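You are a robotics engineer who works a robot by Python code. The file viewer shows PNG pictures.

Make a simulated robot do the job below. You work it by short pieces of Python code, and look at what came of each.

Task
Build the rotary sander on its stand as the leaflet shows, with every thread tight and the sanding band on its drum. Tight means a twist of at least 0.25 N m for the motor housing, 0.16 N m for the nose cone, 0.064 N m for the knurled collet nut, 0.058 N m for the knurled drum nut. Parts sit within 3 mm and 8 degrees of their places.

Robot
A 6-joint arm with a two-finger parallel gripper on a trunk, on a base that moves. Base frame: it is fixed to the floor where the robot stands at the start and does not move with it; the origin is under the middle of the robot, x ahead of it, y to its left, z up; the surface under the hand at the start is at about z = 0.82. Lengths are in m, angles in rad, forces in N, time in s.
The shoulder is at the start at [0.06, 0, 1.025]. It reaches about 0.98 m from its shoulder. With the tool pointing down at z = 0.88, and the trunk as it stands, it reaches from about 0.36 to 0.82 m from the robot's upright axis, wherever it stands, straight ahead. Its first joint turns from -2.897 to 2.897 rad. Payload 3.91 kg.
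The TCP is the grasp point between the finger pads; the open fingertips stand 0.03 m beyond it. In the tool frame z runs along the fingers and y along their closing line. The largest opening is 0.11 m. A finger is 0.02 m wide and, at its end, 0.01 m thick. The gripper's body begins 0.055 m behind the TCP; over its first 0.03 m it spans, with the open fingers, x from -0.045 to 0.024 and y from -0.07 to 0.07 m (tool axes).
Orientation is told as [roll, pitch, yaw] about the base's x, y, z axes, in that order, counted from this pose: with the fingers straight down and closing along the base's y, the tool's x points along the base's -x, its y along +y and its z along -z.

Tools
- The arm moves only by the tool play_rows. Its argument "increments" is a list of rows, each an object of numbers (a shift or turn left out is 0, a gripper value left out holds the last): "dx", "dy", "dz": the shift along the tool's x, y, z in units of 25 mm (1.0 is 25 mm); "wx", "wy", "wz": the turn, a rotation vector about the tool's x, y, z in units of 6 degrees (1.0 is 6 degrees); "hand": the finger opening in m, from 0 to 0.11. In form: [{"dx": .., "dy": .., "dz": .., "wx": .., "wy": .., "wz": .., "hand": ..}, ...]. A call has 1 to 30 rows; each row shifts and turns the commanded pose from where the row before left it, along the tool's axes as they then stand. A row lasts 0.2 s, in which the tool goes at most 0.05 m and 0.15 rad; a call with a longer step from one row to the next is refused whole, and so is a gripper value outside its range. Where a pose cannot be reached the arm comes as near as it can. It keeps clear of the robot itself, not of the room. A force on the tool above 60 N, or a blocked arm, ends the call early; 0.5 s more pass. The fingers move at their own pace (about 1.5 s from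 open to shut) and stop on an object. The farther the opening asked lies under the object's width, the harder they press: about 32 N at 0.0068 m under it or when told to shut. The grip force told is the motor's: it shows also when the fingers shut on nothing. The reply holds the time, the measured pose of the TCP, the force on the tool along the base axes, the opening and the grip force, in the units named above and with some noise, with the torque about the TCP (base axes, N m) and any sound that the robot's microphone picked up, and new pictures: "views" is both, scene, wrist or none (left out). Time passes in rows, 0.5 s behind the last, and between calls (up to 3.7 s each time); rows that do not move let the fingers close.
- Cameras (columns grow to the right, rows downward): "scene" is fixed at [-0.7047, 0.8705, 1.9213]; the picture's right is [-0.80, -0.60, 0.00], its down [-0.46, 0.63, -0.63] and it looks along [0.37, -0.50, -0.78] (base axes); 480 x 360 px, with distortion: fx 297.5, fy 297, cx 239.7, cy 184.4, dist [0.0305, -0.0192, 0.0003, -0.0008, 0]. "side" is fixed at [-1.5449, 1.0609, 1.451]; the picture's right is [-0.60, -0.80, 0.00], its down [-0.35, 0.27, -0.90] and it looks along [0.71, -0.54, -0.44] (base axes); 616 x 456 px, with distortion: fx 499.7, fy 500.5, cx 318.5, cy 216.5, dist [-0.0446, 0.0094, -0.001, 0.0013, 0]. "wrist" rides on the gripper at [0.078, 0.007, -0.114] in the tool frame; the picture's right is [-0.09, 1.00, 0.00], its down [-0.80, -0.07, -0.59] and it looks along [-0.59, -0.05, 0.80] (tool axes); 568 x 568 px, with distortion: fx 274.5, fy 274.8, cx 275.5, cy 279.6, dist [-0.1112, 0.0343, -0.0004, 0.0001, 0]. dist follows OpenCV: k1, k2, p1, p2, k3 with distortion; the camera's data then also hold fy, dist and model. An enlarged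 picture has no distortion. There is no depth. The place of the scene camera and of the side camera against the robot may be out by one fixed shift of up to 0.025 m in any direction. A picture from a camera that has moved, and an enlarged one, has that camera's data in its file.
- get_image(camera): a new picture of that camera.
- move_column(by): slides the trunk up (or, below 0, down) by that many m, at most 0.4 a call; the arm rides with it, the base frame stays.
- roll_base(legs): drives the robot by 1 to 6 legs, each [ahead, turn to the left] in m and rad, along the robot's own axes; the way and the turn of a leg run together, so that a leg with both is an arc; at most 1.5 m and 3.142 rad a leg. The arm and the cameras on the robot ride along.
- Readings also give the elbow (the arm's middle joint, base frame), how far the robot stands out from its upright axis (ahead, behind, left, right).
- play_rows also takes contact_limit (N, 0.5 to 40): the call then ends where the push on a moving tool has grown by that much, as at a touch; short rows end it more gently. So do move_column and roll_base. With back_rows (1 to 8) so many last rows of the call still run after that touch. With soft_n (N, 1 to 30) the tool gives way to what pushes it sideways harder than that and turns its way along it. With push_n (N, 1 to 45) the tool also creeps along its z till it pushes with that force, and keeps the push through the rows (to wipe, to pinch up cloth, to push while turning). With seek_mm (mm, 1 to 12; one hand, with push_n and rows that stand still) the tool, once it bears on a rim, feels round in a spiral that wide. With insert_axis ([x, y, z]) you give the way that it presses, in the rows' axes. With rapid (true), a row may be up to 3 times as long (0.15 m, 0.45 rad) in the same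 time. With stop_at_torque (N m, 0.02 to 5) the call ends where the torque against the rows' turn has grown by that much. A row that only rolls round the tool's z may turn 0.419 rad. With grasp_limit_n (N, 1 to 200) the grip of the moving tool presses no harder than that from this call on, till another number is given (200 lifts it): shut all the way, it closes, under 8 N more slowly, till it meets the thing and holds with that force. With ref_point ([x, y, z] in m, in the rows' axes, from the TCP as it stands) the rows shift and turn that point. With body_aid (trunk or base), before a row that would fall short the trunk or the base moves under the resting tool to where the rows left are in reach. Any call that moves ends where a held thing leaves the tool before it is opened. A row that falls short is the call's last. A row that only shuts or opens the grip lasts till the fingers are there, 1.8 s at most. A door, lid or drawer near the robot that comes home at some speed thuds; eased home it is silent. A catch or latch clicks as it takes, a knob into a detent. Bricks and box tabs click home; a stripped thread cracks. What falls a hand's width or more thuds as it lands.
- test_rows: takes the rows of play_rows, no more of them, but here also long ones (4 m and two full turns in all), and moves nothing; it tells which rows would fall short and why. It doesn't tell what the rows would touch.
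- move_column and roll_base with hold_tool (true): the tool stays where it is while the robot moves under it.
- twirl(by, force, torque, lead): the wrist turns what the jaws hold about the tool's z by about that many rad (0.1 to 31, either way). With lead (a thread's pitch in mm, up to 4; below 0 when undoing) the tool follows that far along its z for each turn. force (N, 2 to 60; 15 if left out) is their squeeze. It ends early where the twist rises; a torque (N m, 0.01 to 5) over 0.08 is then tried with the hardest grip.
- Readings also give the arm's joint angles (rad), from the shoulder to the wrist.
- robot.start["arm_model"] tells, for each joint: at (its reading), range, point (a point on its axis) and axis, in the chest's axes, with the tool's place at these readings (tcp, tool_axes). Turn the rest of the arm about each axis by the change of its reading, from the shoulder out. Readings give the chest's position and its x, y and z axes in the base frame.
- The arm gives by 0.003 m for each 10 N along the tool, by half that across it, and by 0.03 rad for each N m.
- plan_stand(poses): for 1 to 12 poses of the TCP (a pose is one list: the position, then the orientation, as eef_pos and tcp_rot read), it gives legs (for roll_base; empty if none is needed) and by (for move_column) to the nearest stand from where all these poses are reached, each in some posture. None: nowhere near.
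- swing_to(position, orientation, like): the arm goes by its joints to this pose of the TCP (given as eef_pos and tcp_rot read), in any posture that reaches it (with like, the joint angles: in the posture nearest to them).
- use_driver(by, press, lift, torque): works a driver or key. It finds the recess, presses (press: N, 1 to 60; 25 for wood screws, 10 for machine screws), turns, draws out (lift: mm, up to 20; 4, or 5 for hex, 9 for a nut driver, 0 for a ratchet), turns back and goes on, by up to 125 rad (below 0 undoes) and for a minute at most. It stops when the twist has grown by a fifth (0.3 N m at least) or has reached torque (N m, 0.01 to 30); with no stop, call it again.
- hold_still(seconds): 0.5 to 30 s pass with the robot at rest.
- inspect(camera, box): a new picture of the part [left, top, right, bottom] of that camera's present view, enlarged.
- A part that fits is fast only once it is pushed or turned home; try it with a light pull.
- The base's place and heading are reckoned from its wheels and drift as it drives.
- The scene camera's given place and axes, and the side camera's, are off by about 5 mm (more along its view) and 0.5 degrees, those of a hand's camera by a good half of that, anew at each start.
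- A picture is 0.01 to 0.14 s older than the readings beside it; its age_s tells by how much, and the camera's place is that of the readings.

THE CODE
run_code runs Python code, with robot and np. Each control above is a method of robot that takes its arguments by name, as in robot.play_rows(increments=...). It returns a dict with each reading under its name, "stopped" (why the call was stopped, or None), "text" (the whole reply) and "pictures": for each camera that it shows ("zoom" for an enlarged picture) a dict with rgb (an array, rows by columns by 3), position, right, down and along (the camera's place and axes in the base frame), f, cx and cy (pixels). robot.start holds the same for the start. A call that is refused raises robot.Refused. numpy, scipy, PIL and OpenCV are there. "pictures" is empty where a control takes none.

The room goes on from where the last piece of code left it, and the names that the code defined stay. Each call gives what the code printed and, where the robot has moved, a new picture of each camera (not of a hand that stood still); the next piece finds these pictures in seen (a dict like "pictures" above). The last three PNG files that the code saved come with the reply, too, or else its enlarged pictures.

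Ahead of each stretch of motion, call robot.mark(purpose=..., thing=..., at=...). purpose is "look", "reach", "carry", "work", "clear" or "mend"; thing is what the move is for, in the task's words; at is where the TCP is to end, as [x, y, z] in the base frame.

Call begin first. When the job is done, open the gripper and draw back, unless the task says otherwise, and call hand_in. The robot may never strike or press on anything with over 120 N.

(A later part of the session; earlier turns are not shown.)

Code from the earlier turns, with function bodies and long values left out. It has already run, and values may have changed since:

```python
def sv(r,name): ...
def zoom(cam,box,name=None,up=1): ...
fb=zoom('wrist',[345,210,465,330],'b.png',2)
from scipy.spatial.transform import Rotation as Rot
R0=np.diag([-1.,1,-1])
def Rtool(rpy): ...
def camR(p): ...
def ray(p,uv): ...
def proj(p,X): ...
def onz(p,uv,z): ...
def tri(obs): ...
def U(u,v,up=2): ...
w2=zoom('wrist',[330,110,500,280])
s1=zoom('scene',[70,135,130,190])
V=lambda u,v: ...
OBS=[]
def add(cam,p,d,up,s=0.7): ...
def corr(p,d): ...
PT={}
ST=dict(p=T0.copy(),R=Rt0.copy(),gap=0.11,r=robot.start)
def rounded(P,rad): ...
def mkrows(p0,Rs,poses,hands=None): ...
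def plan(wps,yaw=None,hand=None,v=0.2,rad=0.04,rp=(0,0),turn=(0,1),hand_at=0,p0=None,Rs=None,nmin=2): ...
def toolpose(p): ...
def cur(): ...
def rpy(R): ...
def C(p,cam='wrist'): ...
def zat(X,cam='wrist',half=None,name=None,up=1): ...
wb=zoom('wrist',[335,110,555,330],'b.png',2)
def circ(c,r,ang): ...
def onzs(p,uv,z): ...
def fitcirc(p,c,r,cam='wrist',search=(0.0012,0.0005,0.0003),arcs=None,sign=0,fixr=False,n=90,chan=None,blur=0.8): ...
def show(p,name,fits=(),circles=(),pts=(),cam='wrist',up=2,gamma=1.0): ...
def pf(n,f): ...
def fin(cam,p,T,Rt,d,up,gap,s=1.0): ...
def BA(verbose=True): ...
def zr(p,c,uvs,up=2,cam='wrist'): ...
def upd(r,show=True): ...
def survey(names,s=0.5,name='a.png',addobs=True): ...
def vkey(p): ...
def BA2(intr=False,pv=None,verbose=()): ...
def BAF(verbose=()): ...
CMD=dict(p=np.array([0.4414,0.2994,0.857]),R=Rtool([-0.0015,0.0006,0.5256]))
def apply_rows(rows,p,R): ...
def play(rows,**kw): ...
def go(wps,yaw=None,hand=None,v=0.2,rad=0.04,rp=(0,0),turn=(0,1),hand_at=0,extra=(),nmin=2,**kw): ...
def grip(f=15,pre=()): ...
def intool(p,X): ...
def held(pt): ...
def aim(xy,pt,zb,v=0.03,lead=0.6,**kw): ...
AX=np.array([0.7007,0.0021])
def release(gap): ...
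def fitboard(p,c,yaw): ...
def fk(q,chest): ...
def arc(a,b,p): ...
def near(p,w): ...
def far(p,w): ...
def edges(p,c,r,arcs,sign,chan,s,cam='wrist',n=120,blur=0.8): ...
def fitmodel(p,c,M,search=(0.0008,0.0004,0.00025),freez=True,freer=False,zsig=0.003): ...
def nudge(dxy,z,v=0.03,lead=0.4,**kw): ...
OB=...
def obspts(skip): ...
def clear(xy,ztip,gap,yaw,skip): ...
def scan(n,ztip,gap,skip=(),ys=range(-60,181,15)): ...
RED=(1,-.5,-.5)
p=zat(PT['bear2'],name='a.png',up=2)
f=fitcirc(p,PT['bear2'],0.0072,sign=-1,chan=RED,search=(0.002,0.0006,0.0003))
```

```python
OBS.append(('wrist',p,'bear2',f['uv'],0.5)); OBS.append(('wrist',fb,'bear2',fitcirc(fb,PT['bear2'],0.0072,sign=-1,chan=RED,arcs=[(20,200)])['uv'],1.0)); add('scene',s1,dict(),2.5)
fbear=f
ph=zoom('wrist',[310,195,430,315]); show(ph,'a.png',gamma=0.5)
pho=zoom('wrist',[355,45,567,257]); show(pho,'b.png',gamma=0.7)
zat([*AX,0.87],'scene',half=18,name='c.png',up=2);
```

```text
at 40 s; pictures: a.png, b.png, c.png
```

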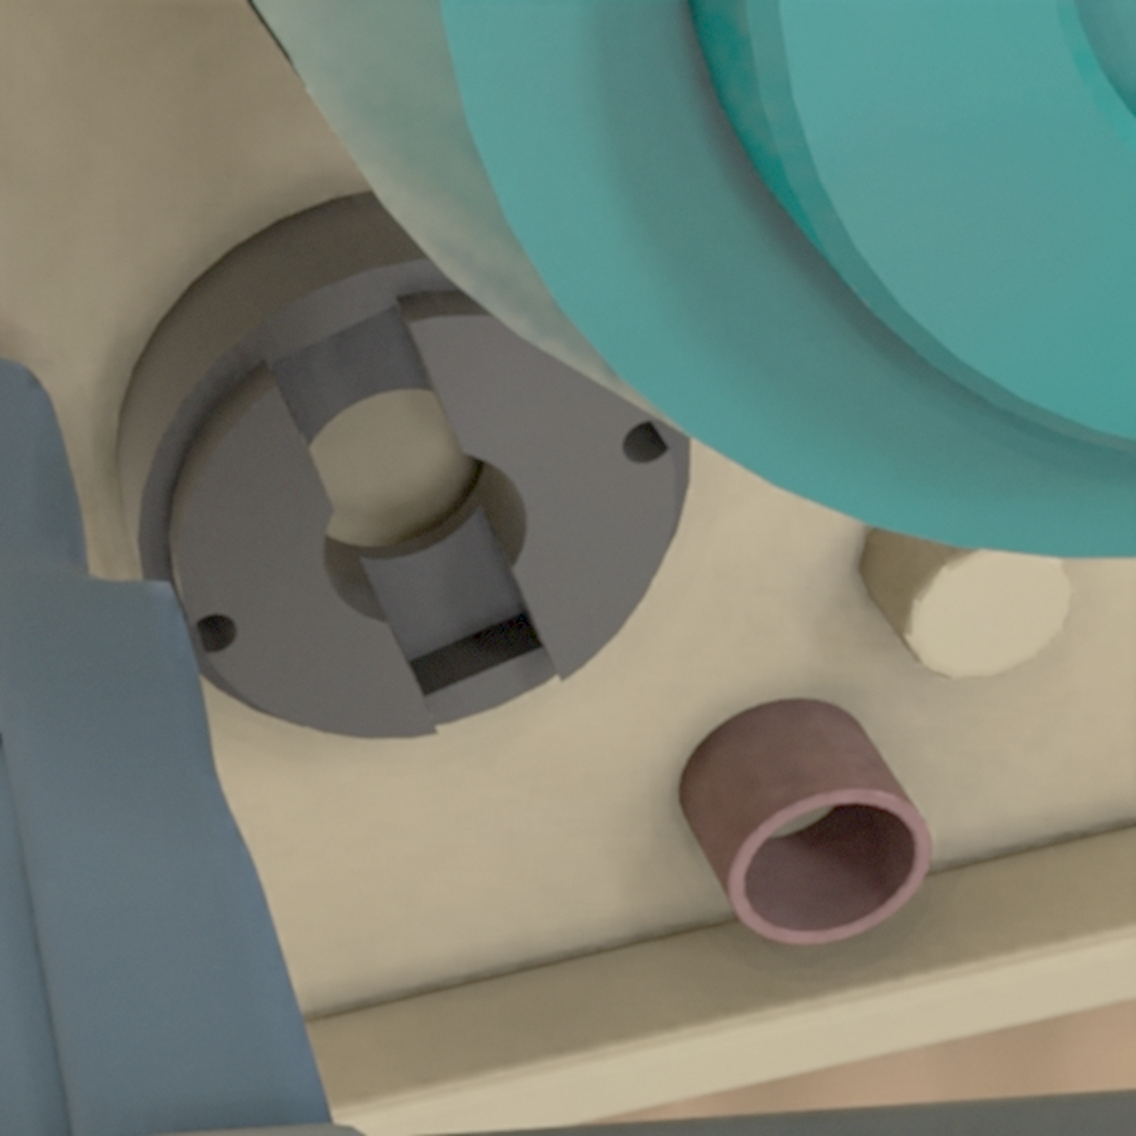

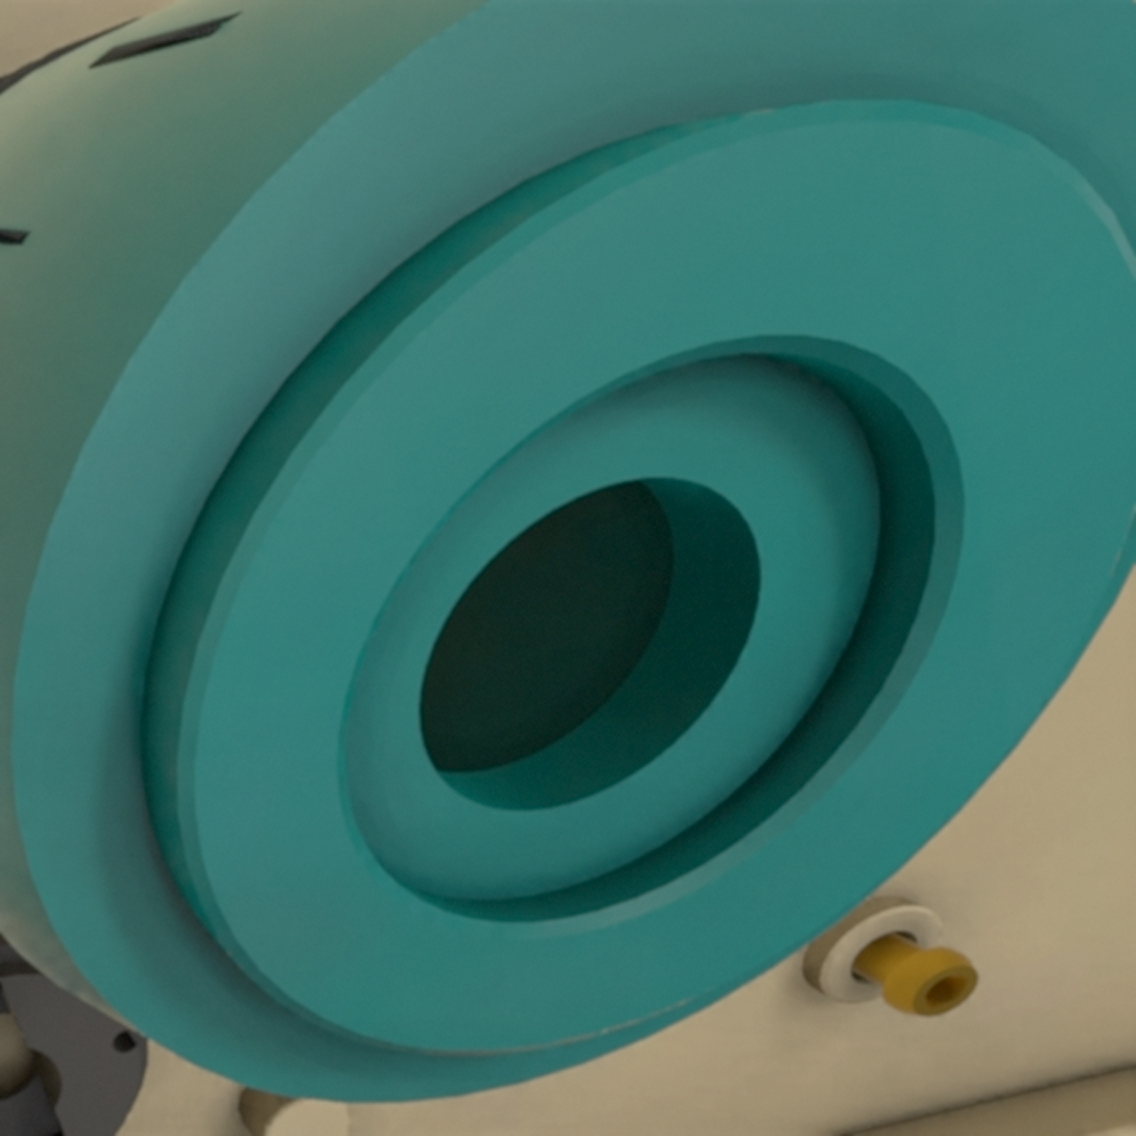

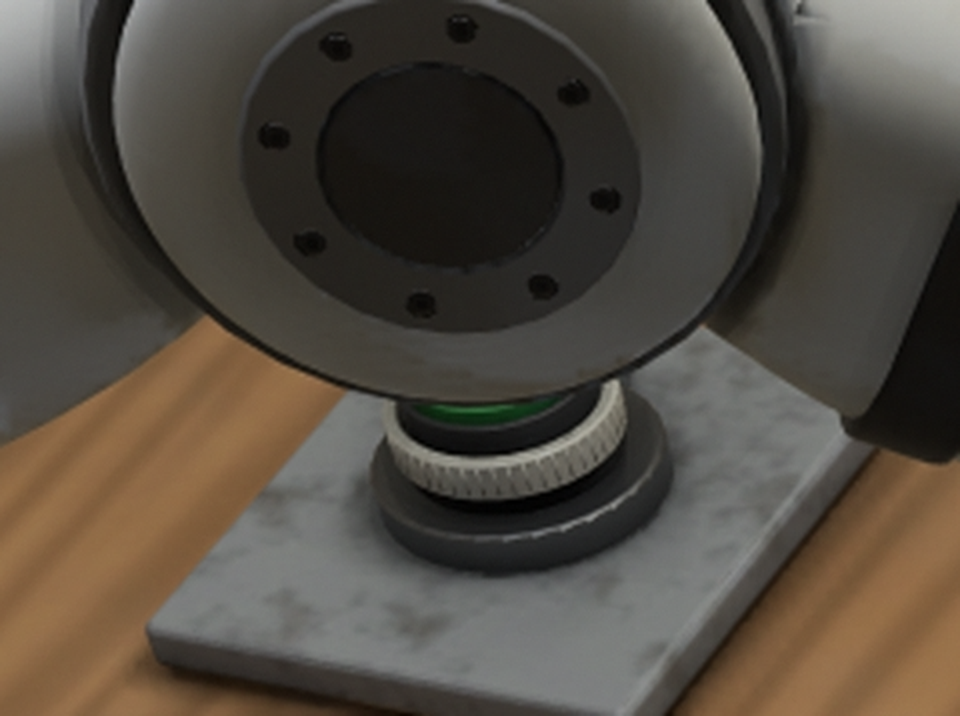

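```python
add('wrist',ph,dict(hn=(644,443),hf=(216,632),band=(829,868),pegB=(988,612)),2,1.5); add('wrist',pho,dict(collet=(946,986),housing=(652,640)),2,3)
BEAR=[(0.0073,0,None,-1,RED)]
f=fitmodel(p,fbear['c'],BEAR); 
def totool(c,want,v=0.04,lag=0.0015,**kw):
    """move so that world point c (as seen now) comes to the tool point want"""
    d=c-held(want); print('move mm',1000*d); return nudge(d[:2],ST['p'][2]+d[2]-lag,v=v,**kw)
r=totool(f['c'],[0,0,0.0268])
p=zat(f['c']); f=fitmodel(p,f['c'],BEAR,search=(0.002,0.0006,0.0003)); show(p,'a.png',[f],up=1);
```

```text
fit [0.4898 0.5141 0.8339] tool [0.002  0.001  0.0431] mad 0.011 frac [np.float64(1.0)] 
move mm [ -0.7071  -2.0695 -16.2788]
t 41.5 TCP [0.489  0.5135 0.8598] rpy [-0.0042 -0.0014  1.6589] | eef [0.4872, 0.5115, 0.8609] F [-0.2, -0.6, 0.1] T [0.0, 0.04, 0.02] gap 0.0279 grip 0.0 stop None
   err mm [ 1.1613 -0.1311  0.6819] cmd rpy [0.     0.     1.6581]
fit [0.4895 0.5138 0.8339] tool [-0.0002 -0.0005  0.0259] mad 0.010 frac [np.float64(1.0)]
at 42 s; pictures: scene, wrist, side, a.png
```

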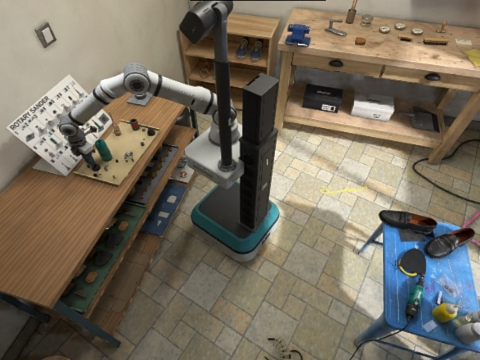

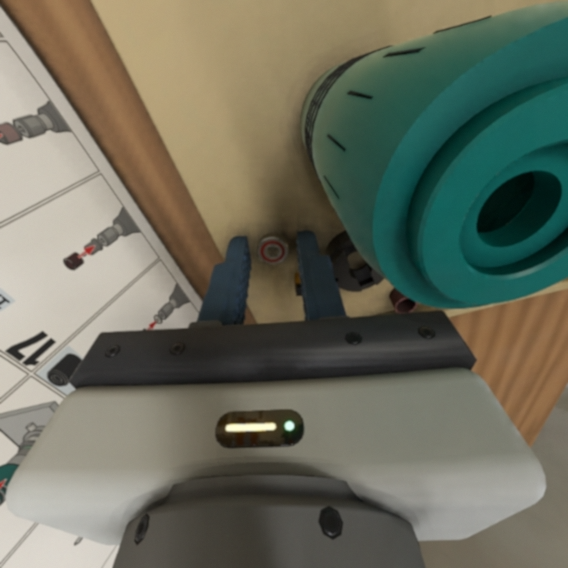

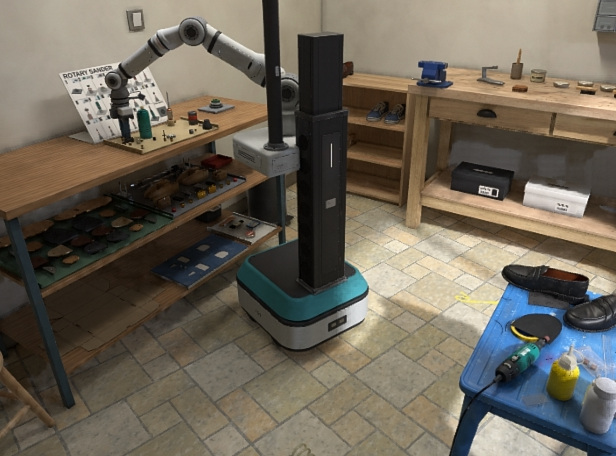

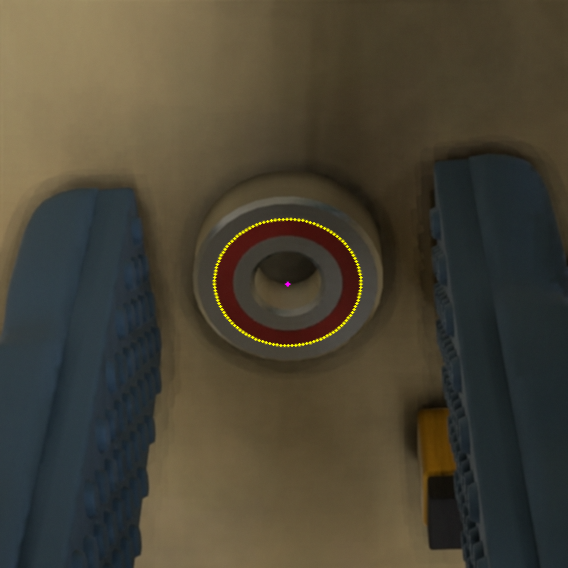

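```python
def plan2(wps,yaw=None,hand=None,v=0.25,rad=0.04,rp=(0,0),turn=(0,1),hand_at=0,k=3.0,vend=0.012,v0=0.03,acc=0.5):
    p0,Rs=CMD['p'],CMD['R']; Cc=rounded([p0]+list(wps),rad); s=np.r_[0,np.cumsum(np.linalg.norm(np.diff(Cc,axis=0),axis=1))]; L=s[-1]
    e0=Rot.from_matrix(Rs@R0).as_euler('xyz'); e1=np.array([rp[0],rp[1],e0[2] if yaw is None else yaw]); ang=np.linalg.norm(e1-e0)
    S=np.linspace(0,L,3000); x=np.clip((S/L-turn[0])/(turn[1]-turn[0]),0,1); a=0.15
    Fr=np.where(x<a,x*x/(2*a),np.where(x>1-a,1-a-(1-x)**2/(2*a),x-a/2))/(1-a)
    vel=np.minimum.reduce([np.full_like(S,min(v,0.243)),np.sqrt(v0**2+2*acc*S),vend+k*(L-S),0.72/(np.gradient(Fr,S)*ang+1e-9)])
    T=np.r_[0,np.cumsum(np.diff(S)/(0.5*(vel[1:]+vel[:-1])))]; N=int(np.ceil(T[-1]/0.2)); si=np.interp(np.arange(1,N+1)/N*T[-1],T,S)
    poses=[(np.array([np.interp(u,s,Cc[:,j]) for j in range(3)]),Rtool(e0+(e1-e0)*np.interp(u,S,Fr))) for u in si]
    return mkrows(p0,Rs,poses,[hand if u/L>=hand_at else None for u in si])
def fly(wps,**kw):
    rows=plan2(wps,**kw); print(len(rows),'rows')
    if len(rows)>30:
        n=len(rows)-30 if len(rows)<40 else len(rows)//2; play(rows[:n]); rows=rows[n:]
    return play(rows)
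r=grip(15)
p=zat(f['c']); f=fitmodel(p,f['c'],BEAR,search=(0.001,0.0006,0.0003)); PBt=intool(p,f['c'])
robot.mark(purpose='carry',thing='rear bearing',at=[*AX,0.897])
r=fly([[CMD['p'][0],CMD['p'][1],1.025],[0.59,0.24,1.03],[0.7004,0.0016,0.97],[0.7004,0.0016,0.906]],yaw=0.0,turn=(0.18,0.88))
p=zat([*AX,0.868],half=50); f=fitmodel(p,held(PBt),BEAR); show(p,'a.png',[f],gamma=0.6); zat([*AX,0.87],'side',half=20,name='b.png',up=2);
```

```text
t 42.7 TCP [0.4892 0.5137 0.8601] rpy [-0.0036 -0.001   1.6588] | eef [0.4875, 0.5117, 0.8611] F [-1.0, 0.7, 0.4] T [0.04, -0.02, -0.02] gap 0.018 grip 12.5 stop None
  >> mean force: [-0.1, -0.09, 0.32]
   err mm [1.4023 0.1165 0.9456] cmd rpy [0.     0.     1.6581]
fit [0.4892 0.5137 0.834 ] tool [0.     0.0001 0.0261] mad 0.012 frac [np.float64(1.0)] 
22 rows
t 47.6 TCP [0.7026 0.0015 0.9069] rpy [-0.0002 -0.0016 -0.0001] | eef [0.7019, -0.0006, 0.9073] F [0.2, 1.0, -0.6] T [0.05, -0.03, 0.01] gap 0.0176 grip 15.4 stop None
   err mm [ 2.1787 -0.1131  0.9245] cmd rpy [ 0.  0. -0.]
fit [0.7029 0.0015 0.8802] tool [-0.0002 -0.      0.0267] mad 0.017 frac [np.float64(1.0)]
at 48 s; pictures: scene, wrist, side, a.png, b.png
```

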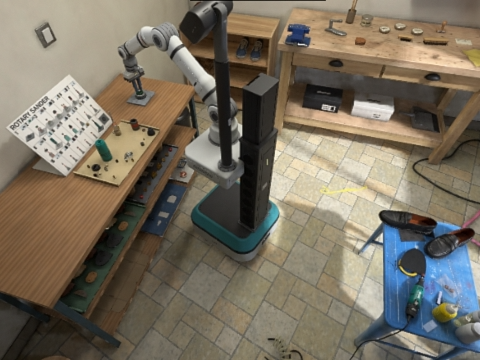

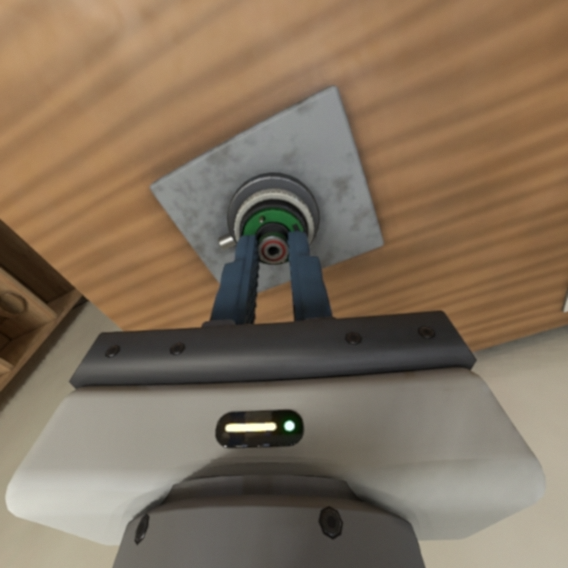

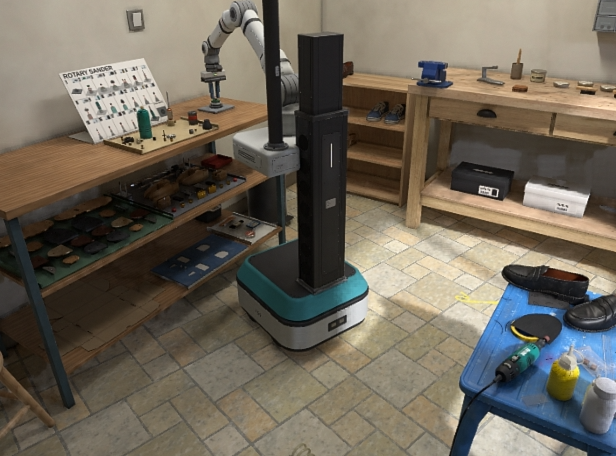

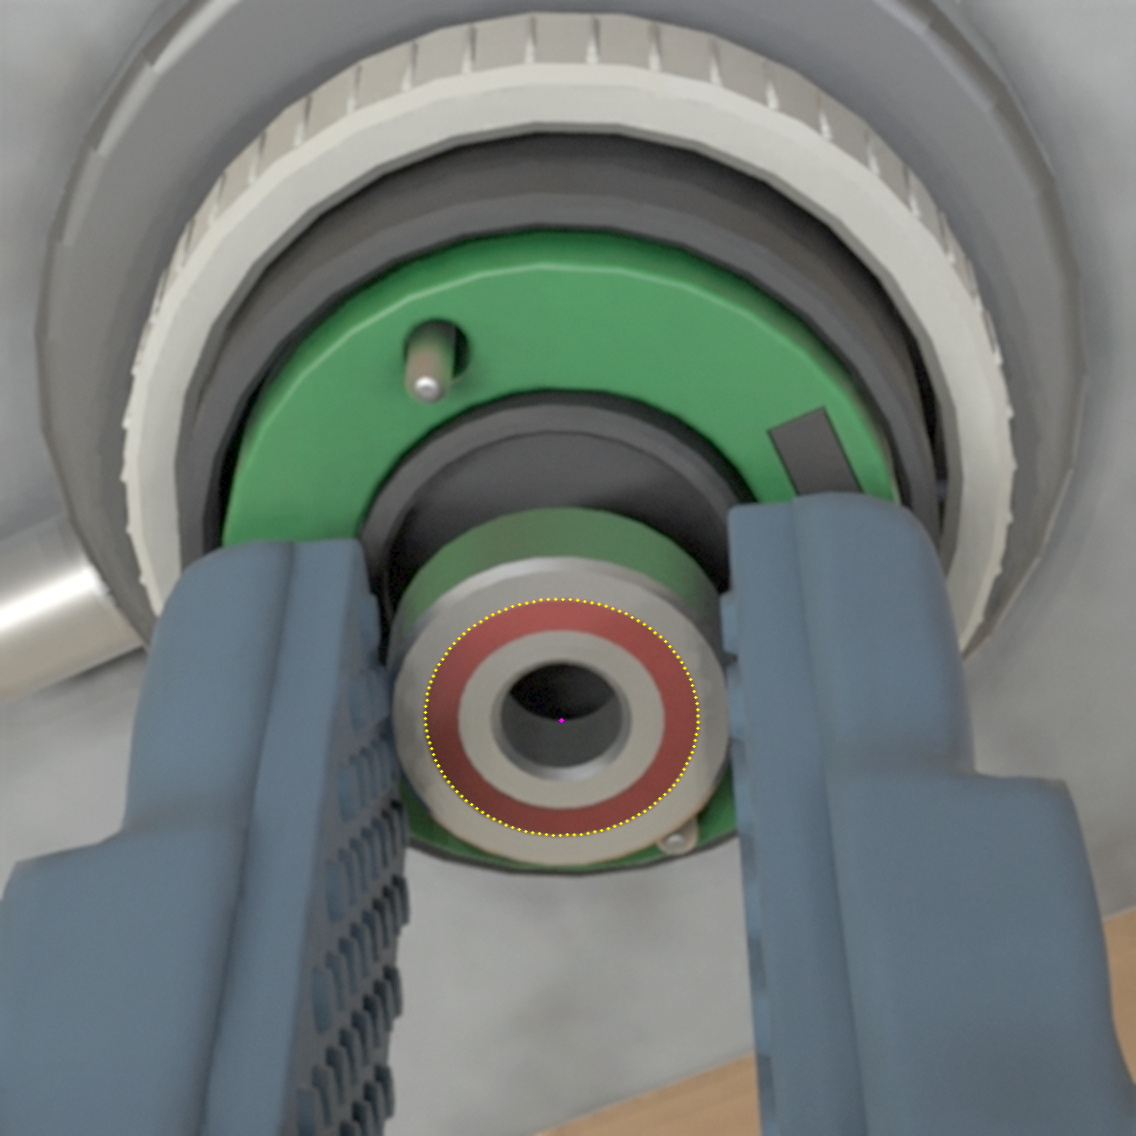

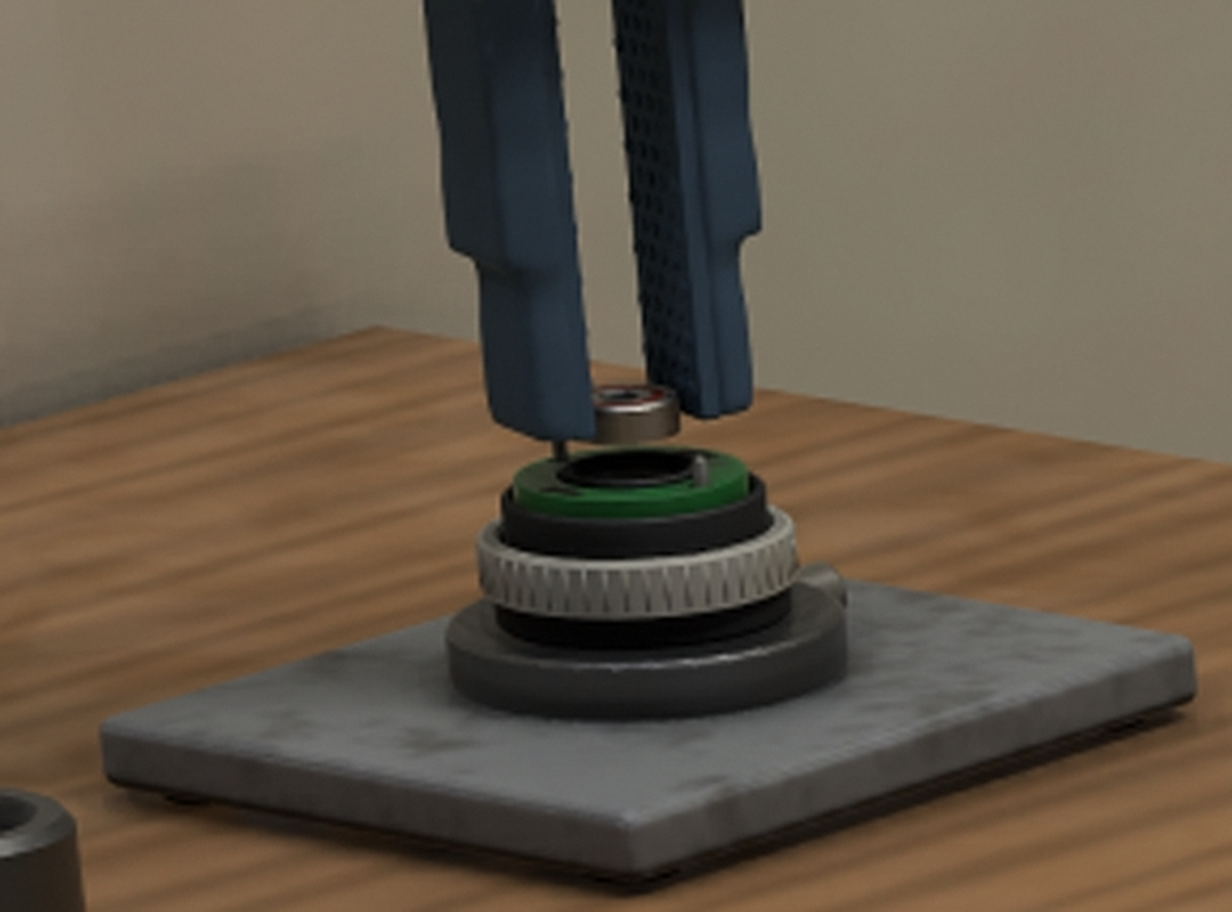

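```python
fb0=f
CAP3=[(0.0201,0,[(110,250)],1,(1,0,1)),(0.02183,0,[(-20,15)],1),(0.0100,0.0043,[(130,230)],1)]
f=fitmodel(p,[0.7015,0.0016,0.8637],CAP3,freez=False,freer=True,search=(0.001,0.0005,0.00025))
f2=fitmodel(p,f['c'],CAP3[:2],search=(0.0005,0.00025))
show(p,'a.png',[f],gamma=0.6); print(f['c']-fb0['c'],f2['c']-fb0['c'])
```

```text
fit [0.7023 0.0013 0.8637] tool [ 0.0004 -0.0002  0.0432] mad 0.026 frac [np.float64(1.0), np.float64(1.0), np.float64(1.0)] ('d', array([40.9983, 43.3001, 20.9183]))
fit [0.7014 0.0013 0.8647] tool [ 0.0012 -0.0001  0.0422] mad 0.044 frac [np.float64(1.0), np.float64(1.0)] 
[-0.0006 -0.0002 -0.0165] [-0.0014 -0.0001 -0.0155]
at 48 s; pictures: a.png
```

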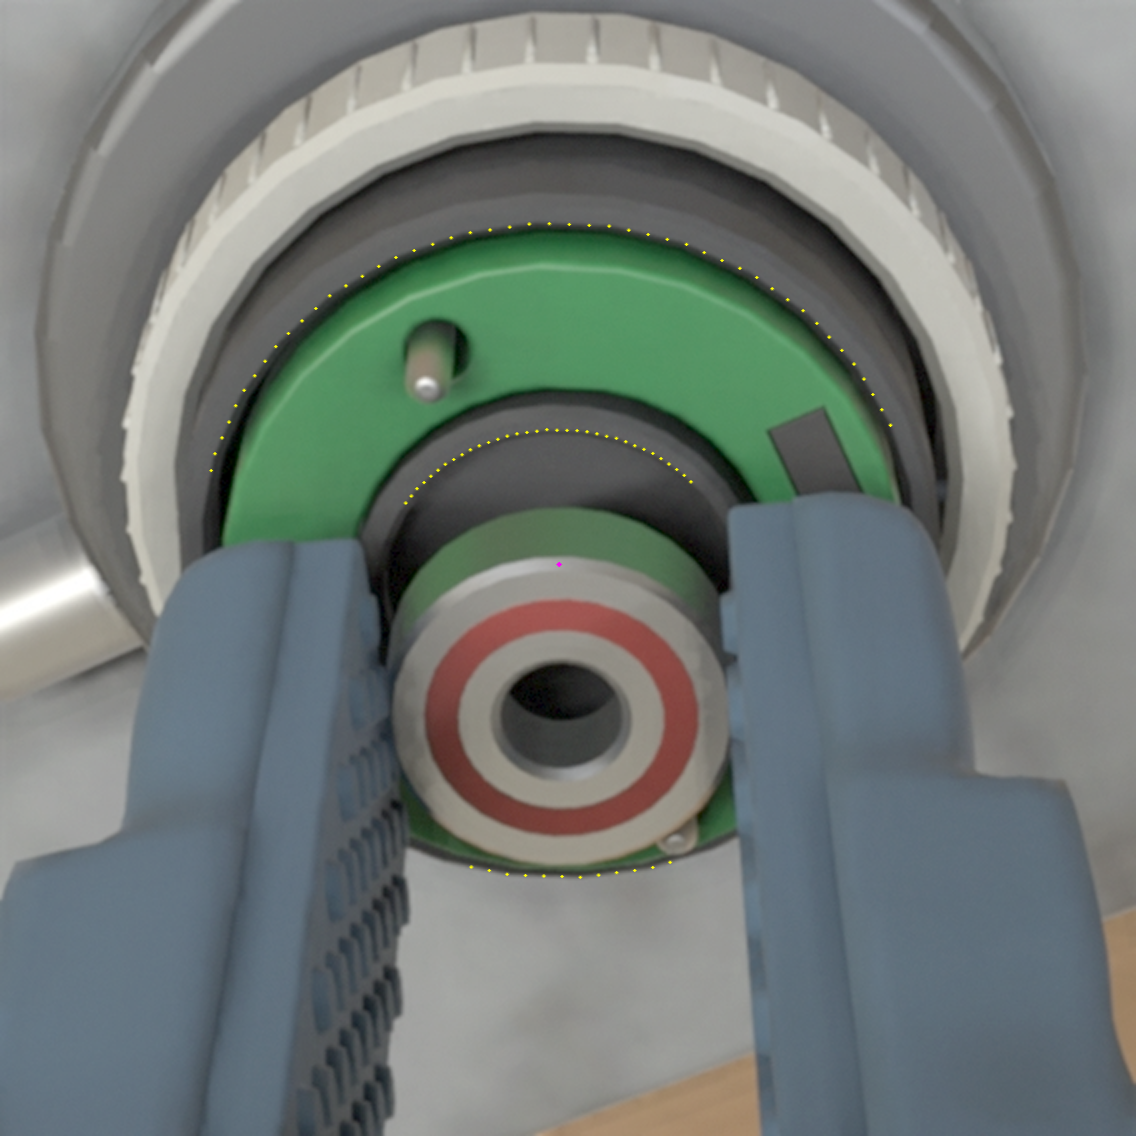

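```python
PBt=intool(p,fb0['c'])
r=nudge([-0.0011,-0.0001],0.894,v=0.012,lead=0.25,contact_limit=4)
print(held(PBt))
p=zat([*AX,0.868],half=50); show(p,'a.png',gamma=0.6,up=1); zat([*AX,0.87],'side',half=20,name='b.png',up=2);
```

```text
t 49.5 TCP [0.7004 0.0022 0.8996] rpy [-0.0012 -0.0021  0.0005] | eef [0.699, -0.001, 0.8984] F [-0.4, 0.6, 1.6] T [-0.03, 0.0, 0.01] gap 0.0176 grip 15.9 stop stopped in row 7: the force on the tool changed by as much as was asked; the commanded pose now lies on the row's line, as far along as the tool got
  >> stopped in row 7: the force on the tool changed by as much as was asked; the commanded pose now lies on the row's line, as far along as the tool got
   err mm [1.1425 0.7202 0.    ] cmd rpy [ 0.  0. -0.]
[0.7007 0.0022 0.8729]
at 50 s; pictures: scene, wrist, side, a.png, b.png
```

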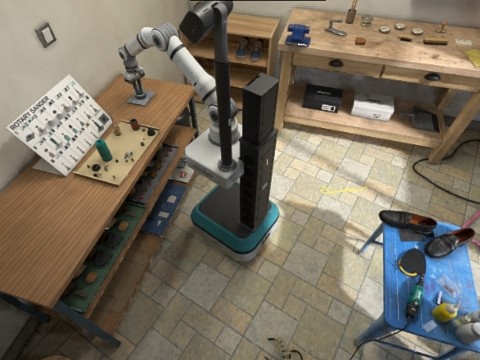

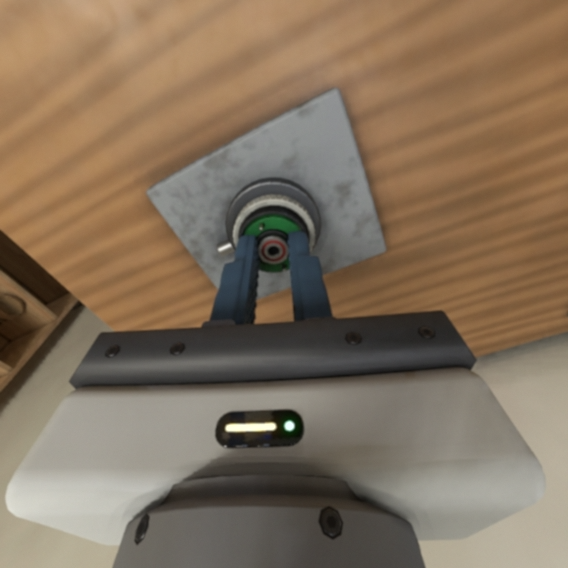

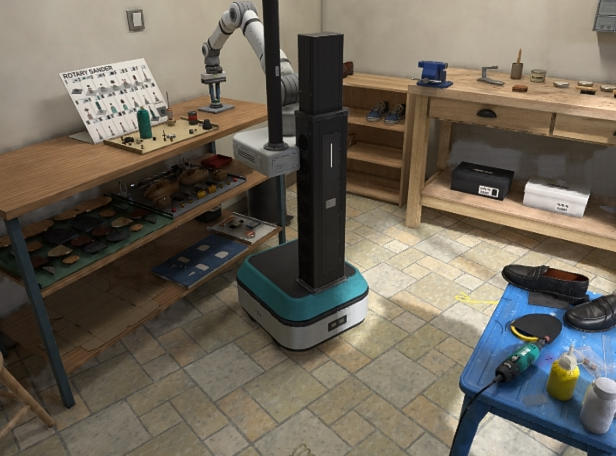

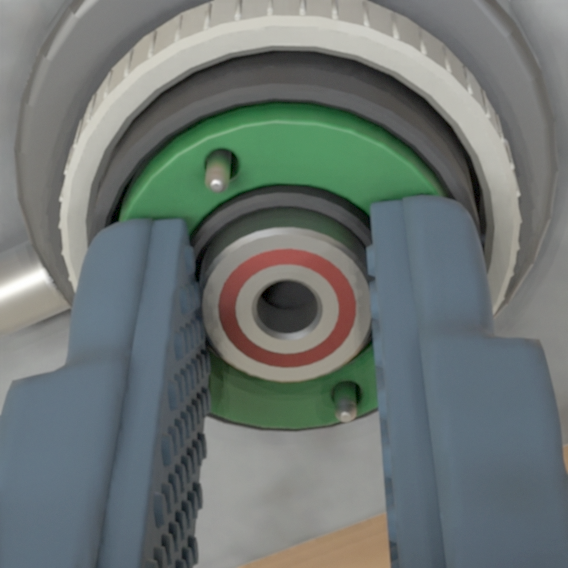

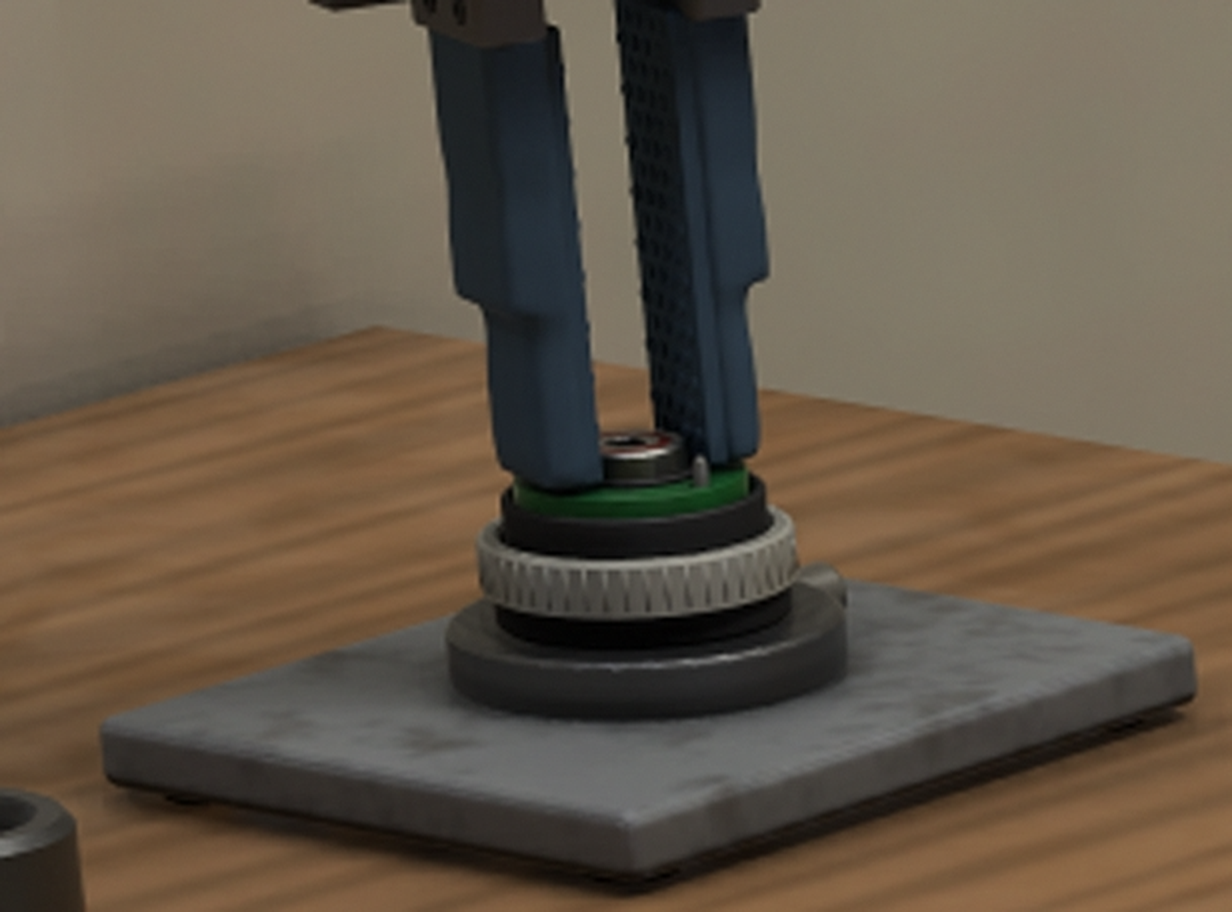

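```python
OB.pop('bear2')
add('wrist',w2,dict(hn=(748,733),hf=(786,842)),2,1.5); add('wrist',wb,dict(hn=(725,920)),2,2); add('scene',s1,dict(hn=(573,517),hf=(469,505)),2.5,1.5)
BAF(['hn','hf','housing','band','collet','bear2'])
PT['holder']=(PT['hn']+PT['hf'])/2; print(PT['holder'],np.degrees(np.arctan2(*(PT['hf']-PT['hn'])[1::-1])),np.linalg.norm(PT['hf']-PT['hn']))
scan('holder',0.832,0.048,ys=range(55,90,5))
robot.mark(purpose='clear',thing='rear bearing',at=[0.7004,0.002,0.93])
release(0.024)
hx,hy=PT['holder'][:2]
robot.mark(purpose='reach',thing='brush holder',at=[hx,hy,0.862])
r=fly([[CMD['p'][0],CMD['p'][1],0.97],[0.57,0.22,1.035],[hx-0.001,hy,1.015],[hx-0.001,hy,0.879]],yaw=np.radians(72),hand=0.048,hand_at=0.1,turn=(0.08,0.7))
p=zat(PT['holder'],half=55); show(p,'a.png',gamma=0.5);
```

```text
cost 38.532264616569805 wrist [ 0.0014 -0.0038 -0.004  -0.0036 -0.0009  0.0025] pad 0.0009717230509834323 intr [-0. -0.  0.]
[[ 0.0003 -0.0002 -0.0001  0.0003 -0.001  -0.0013]
 [ 0.0001  0.0003  0.0001  0.0012 -0.0005 -0.001 ]
 [ 0.0003  0.      0.0001  0.     -0.0002 -0.    ]
 [-0.0002 -0.0004 -0.0001 -0.0002  0.0002  0.0002]
 [ 0.0003  0.0006 -0.0003  0.0029 -0.0008  0.002 ]
 [-0.0002  0.0001 -0.0001  0.0001 -0.0001 -0.0002]
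 [-0.0004  0.0007 -0.0002 -0.0031  0.0013  0.0008]
 [-0.     -0.0002  0.0009 -0.0017  0.0005 -0.0015]]
big wrist brush2 [1.4173 2.7392]
{'hn': array([0.4237, 0.5137, 0.8424]), 'hf': array([0.4513, 0.5282, 0.8438]), 'housing': array([0.4503, 0.4448, 0.9405]), 'band': array([0.3994, 0.5525, 0.8398]), 'collet': array([0.3212, 0.507 , 0.8414]), 'bear2': array([0.4893, 0.5148, 0.8334])}
[0.4375 0.521  0.8431] 27.75494061575827 0.031267204331716286
holder 55:1housin 60:5pegB 65:5pegB 70:6pegB 75:6pegB 80:6pegB 85:4brush2
t 50.1 TCP [0.6997 0.0024 0.8971] rpy [ 0.0001 -0.0008  0.    ] | eef [0.6992, 0.0002, 0.8983] F [0.4, -0.6, 0.1] T [-0.01, -0.01, 0.02] gap 0.0239 grip 0.0 stop None
  >> mean force: [0.04, 0.1, 0.7]
   err mm [ 0.3946  0.9389 -2.5087] cmd rpy [ 0.  0. -0.]
21 rows
t 54.8 TCP [0.436  0.5198 0.8758] rpy [0.0017 0.0003 1.2597] | eef [0.4358, 0.5181, 0.8779] F [-0.1, 0.6, -0.2] T [0.03, 0.02, 0.0] gap 0.048 grip 0.0 stop None
   err mm [-0.4622 -1.185  -3.2381] cmd rpy [0.     0.     1.2566]
at 55 s; pictures: scene, wrist, side, a.png
```

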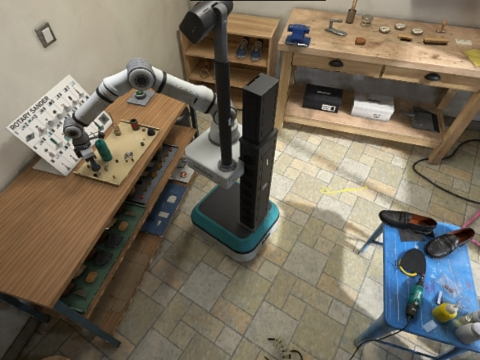

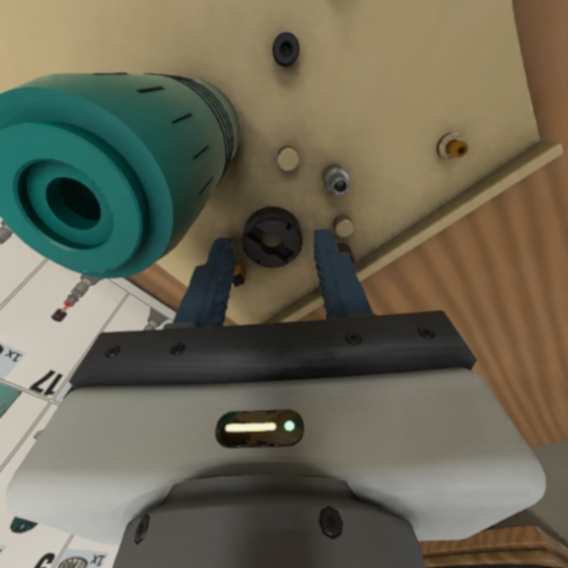

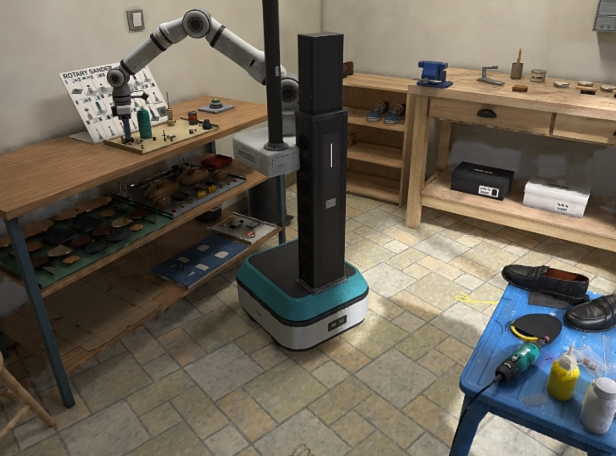

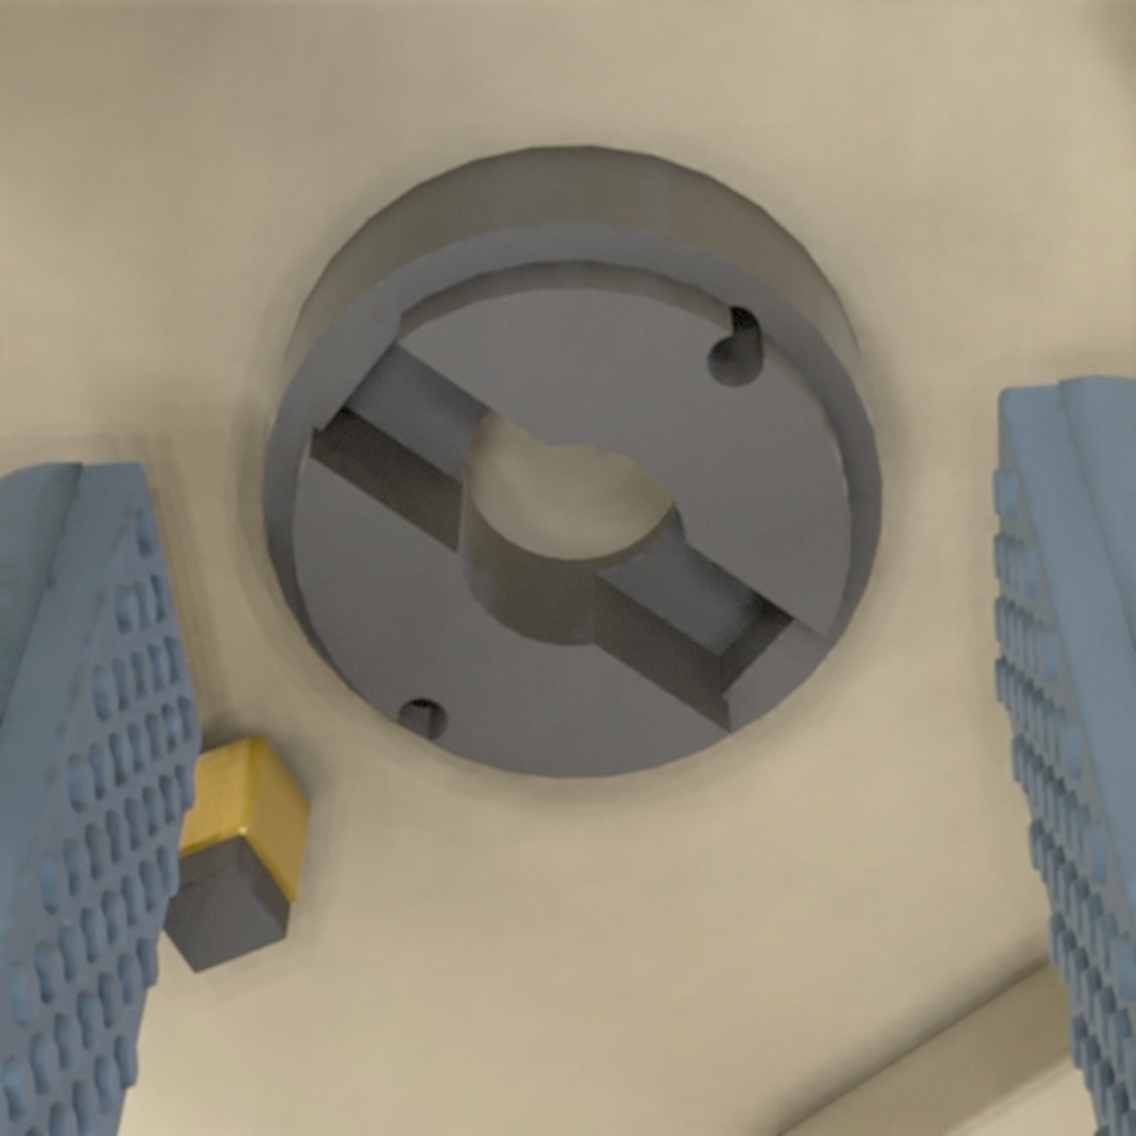

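```python
CMD['p']=CMD['p']+[0,0,-0.003]
p_h=p; zt=0.8425
HOLD=[(0.0168,0,[(-30,30)],1),(0.0168,0,[(140,205)],-1),(0.019,-0.004,[(80,130),(230,280)],1),(0.019,-0.004,[(140,220)],-1),(0.019,-0.0155,[(130,230)],1)]
f=fitmodel(p,[0.4368,0.5205,zt],HOLD,freez=False,freer=True,search=(0.001,0.0005,0.00025)); show(p,'a.png',[f],gamma=0.5)
q=C(p); c=f['c']
h1,h2=onz(q,U(735,362),zt),onz(q,U(423,721),zt); print('holes',h1,h2,(h1+h2)/2,np.linalg.norm(h1-h2),np.degrees(np.arctan2(*(h2-h1)[1::-1])))
e=[onz(q,U(*uv),zt) for uv in[(398,345),(545,443),(685,541),(824,636),(311,455),(457,551),(594,641),(729,729)]]
d=e[3]-e[0]; ang=np.arctan2(d[1],d[0]); d2=e[7]-e[4]; print('slot dir',np.degrees(ang),np.degrees(np.arctan2(d2[1],d2[0])))
ux=np.array([np.cos(ang),np.sin(ang),0]); uy=np.array([-ux[1],ux[0],0])
print([np.round(1000*np.array([(x-c)@ux,(x-c)@uy]),2) for x in e])
def vertz(q,uv,X):
    """height at which pixel uv lies on the vertical through X"""
    d=ray(q,uv); t=(X[:2]-q['position'][:2])@d[:2]/(d[:2]@d[:2]); return (q['position']+t*d)[2]
print('pocket floor',vertz(q,U(597,574),e[6]),vertz(q,U(462,484),e[5]),'shoulder',vertz(q,U(726,694),e[7]))
for uv in[(720,657),(757,597)]: x=onz(q,U(*uv),0.8335); print('floor corner',1000*(x-c)@ux,1000*(x-c)@uy)
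for uv in[(726,694),(793,619),(318,430),(393,340)]: x=onz(q,U(*uv),0.8385); print('end wall top',1000*(x-c)@ux,1000*(x-c)@uy)
```

```text
fit [0.4367 0.5197 0.8425] tool [-0.0001 -0.0007  0.0333] mad 0.022 frac [np.float64(1.0), np.float64(0.95), np.float64(1.0), np.float64(0.89), np.float64(1.0)] ('d', array([33.7647, 33.647 , 38.1945, 38.1587, 38.3469]))
holes [0.4231 0.5121 0.8425] [0.4503 0.5275 0.8425] [0.4367 0.5198 0.8425] 0.03122473528833031 29.40405111695534
slot dir 119.44866112560763 119.4906055089109
[array([-15.99,   4.51]), array([-5.48,  4.64]), array([5.19, 4.51]), array([16.19,  4.51]), array([-16.01,  -4.43]), array([-5.35, -4.44]), array([ 5.11, -4.44]), array([15.85, -4.4 ])]
pocket floor 0.8342515613479933 0.834000963260956 shoulder 0.8383717553098872
floor corner 15.789833453668432 -4.723063092393763
floor corner 14.825659980324343 0.29748759412046316
end wall top 15.77194922944482 -4.368305452728944
end wall top 15.603732057802157 2.5765702687956655
end wall top -15.70539000635514 -4.708707060386044
end wall top -15.493758411335584 2.8956815051570786
at 55 s; pictures: a.png
```

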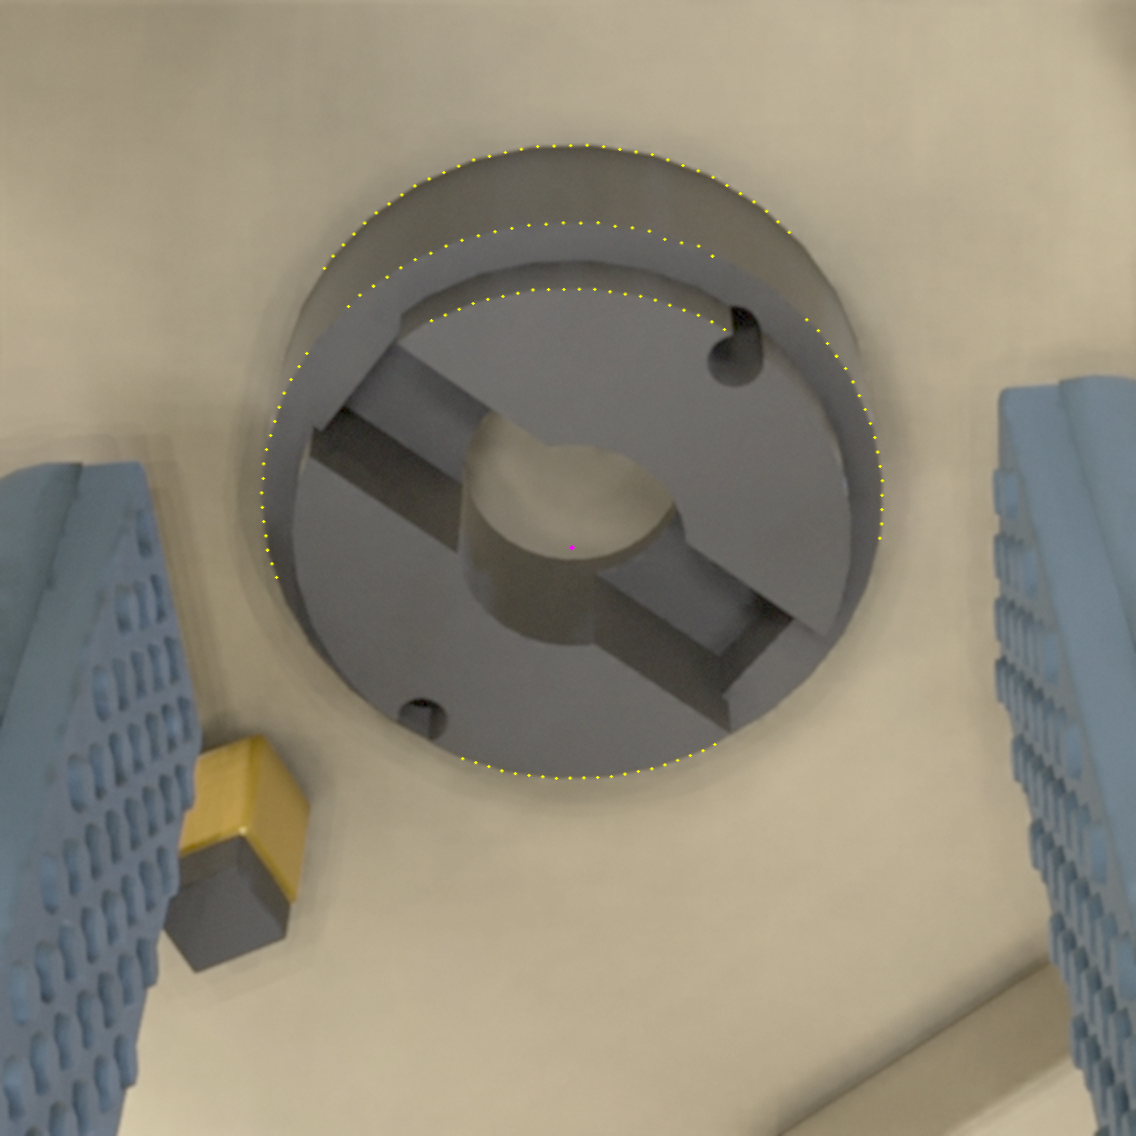

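```python
HOLD=[(r_,)+m[1:] for r_,m in zip(f['r'],HOLD)]
r=totool(f['c'],[0,0,0.0195],lag=0.0005)
r=grip(18)
p=zat(f['c'],half=60); fh=fitmodel(p,held([0,0,ST['p'][2]-0.8425]),[HOLD[i] for i in(0,1,3,4)],search=(0.0015,0.0005,0.00025)); show(p,'a.png',[fh],gamma=0.5);
```

```text
move mm [  0.6913  -0.126  -13.7619]
t 55.6 TCP [0.4365 0.5196 0.8617] rpy [ 0.0017 -0.0003  1.2594] | eef [0.4351, 0.5186, 0.8616] F [0.3, 0.2, 0.6] T [0.02, 0.02, 0.01] gap 0.048 grip 0.0 stop None
   err mm [-0.6987 -1.1979  0.2152] cmd rpy [0.     0.     1.2566]
t 57.0 TCP [0.4367 0.5188 0.8623] rpy [ 0.0034 -0.0003  1.2593] | eef [0.4351, 0.5184, 0.8626] F [0.4, -0.4, -0.2] T [-0.04, -0.01, -0.04] gap 0.0379 grip 18.9 stop None
  >> mean force: [0.12, -0.02, 0.24]
   err mm [-0.4825 -2.0463  0.7992] cmd rpy [0.     0.     1.2566]
fit [0.4364 0.5183 0.8446] tool [0.0005 0.0001 0.0177] mad 0.025 frac [np.float64(1.0), np.float64(0.95), np.float64(0.89), np.float64(1.0)]
at 57 s; pictures: scene, wrist, side, a.png
```

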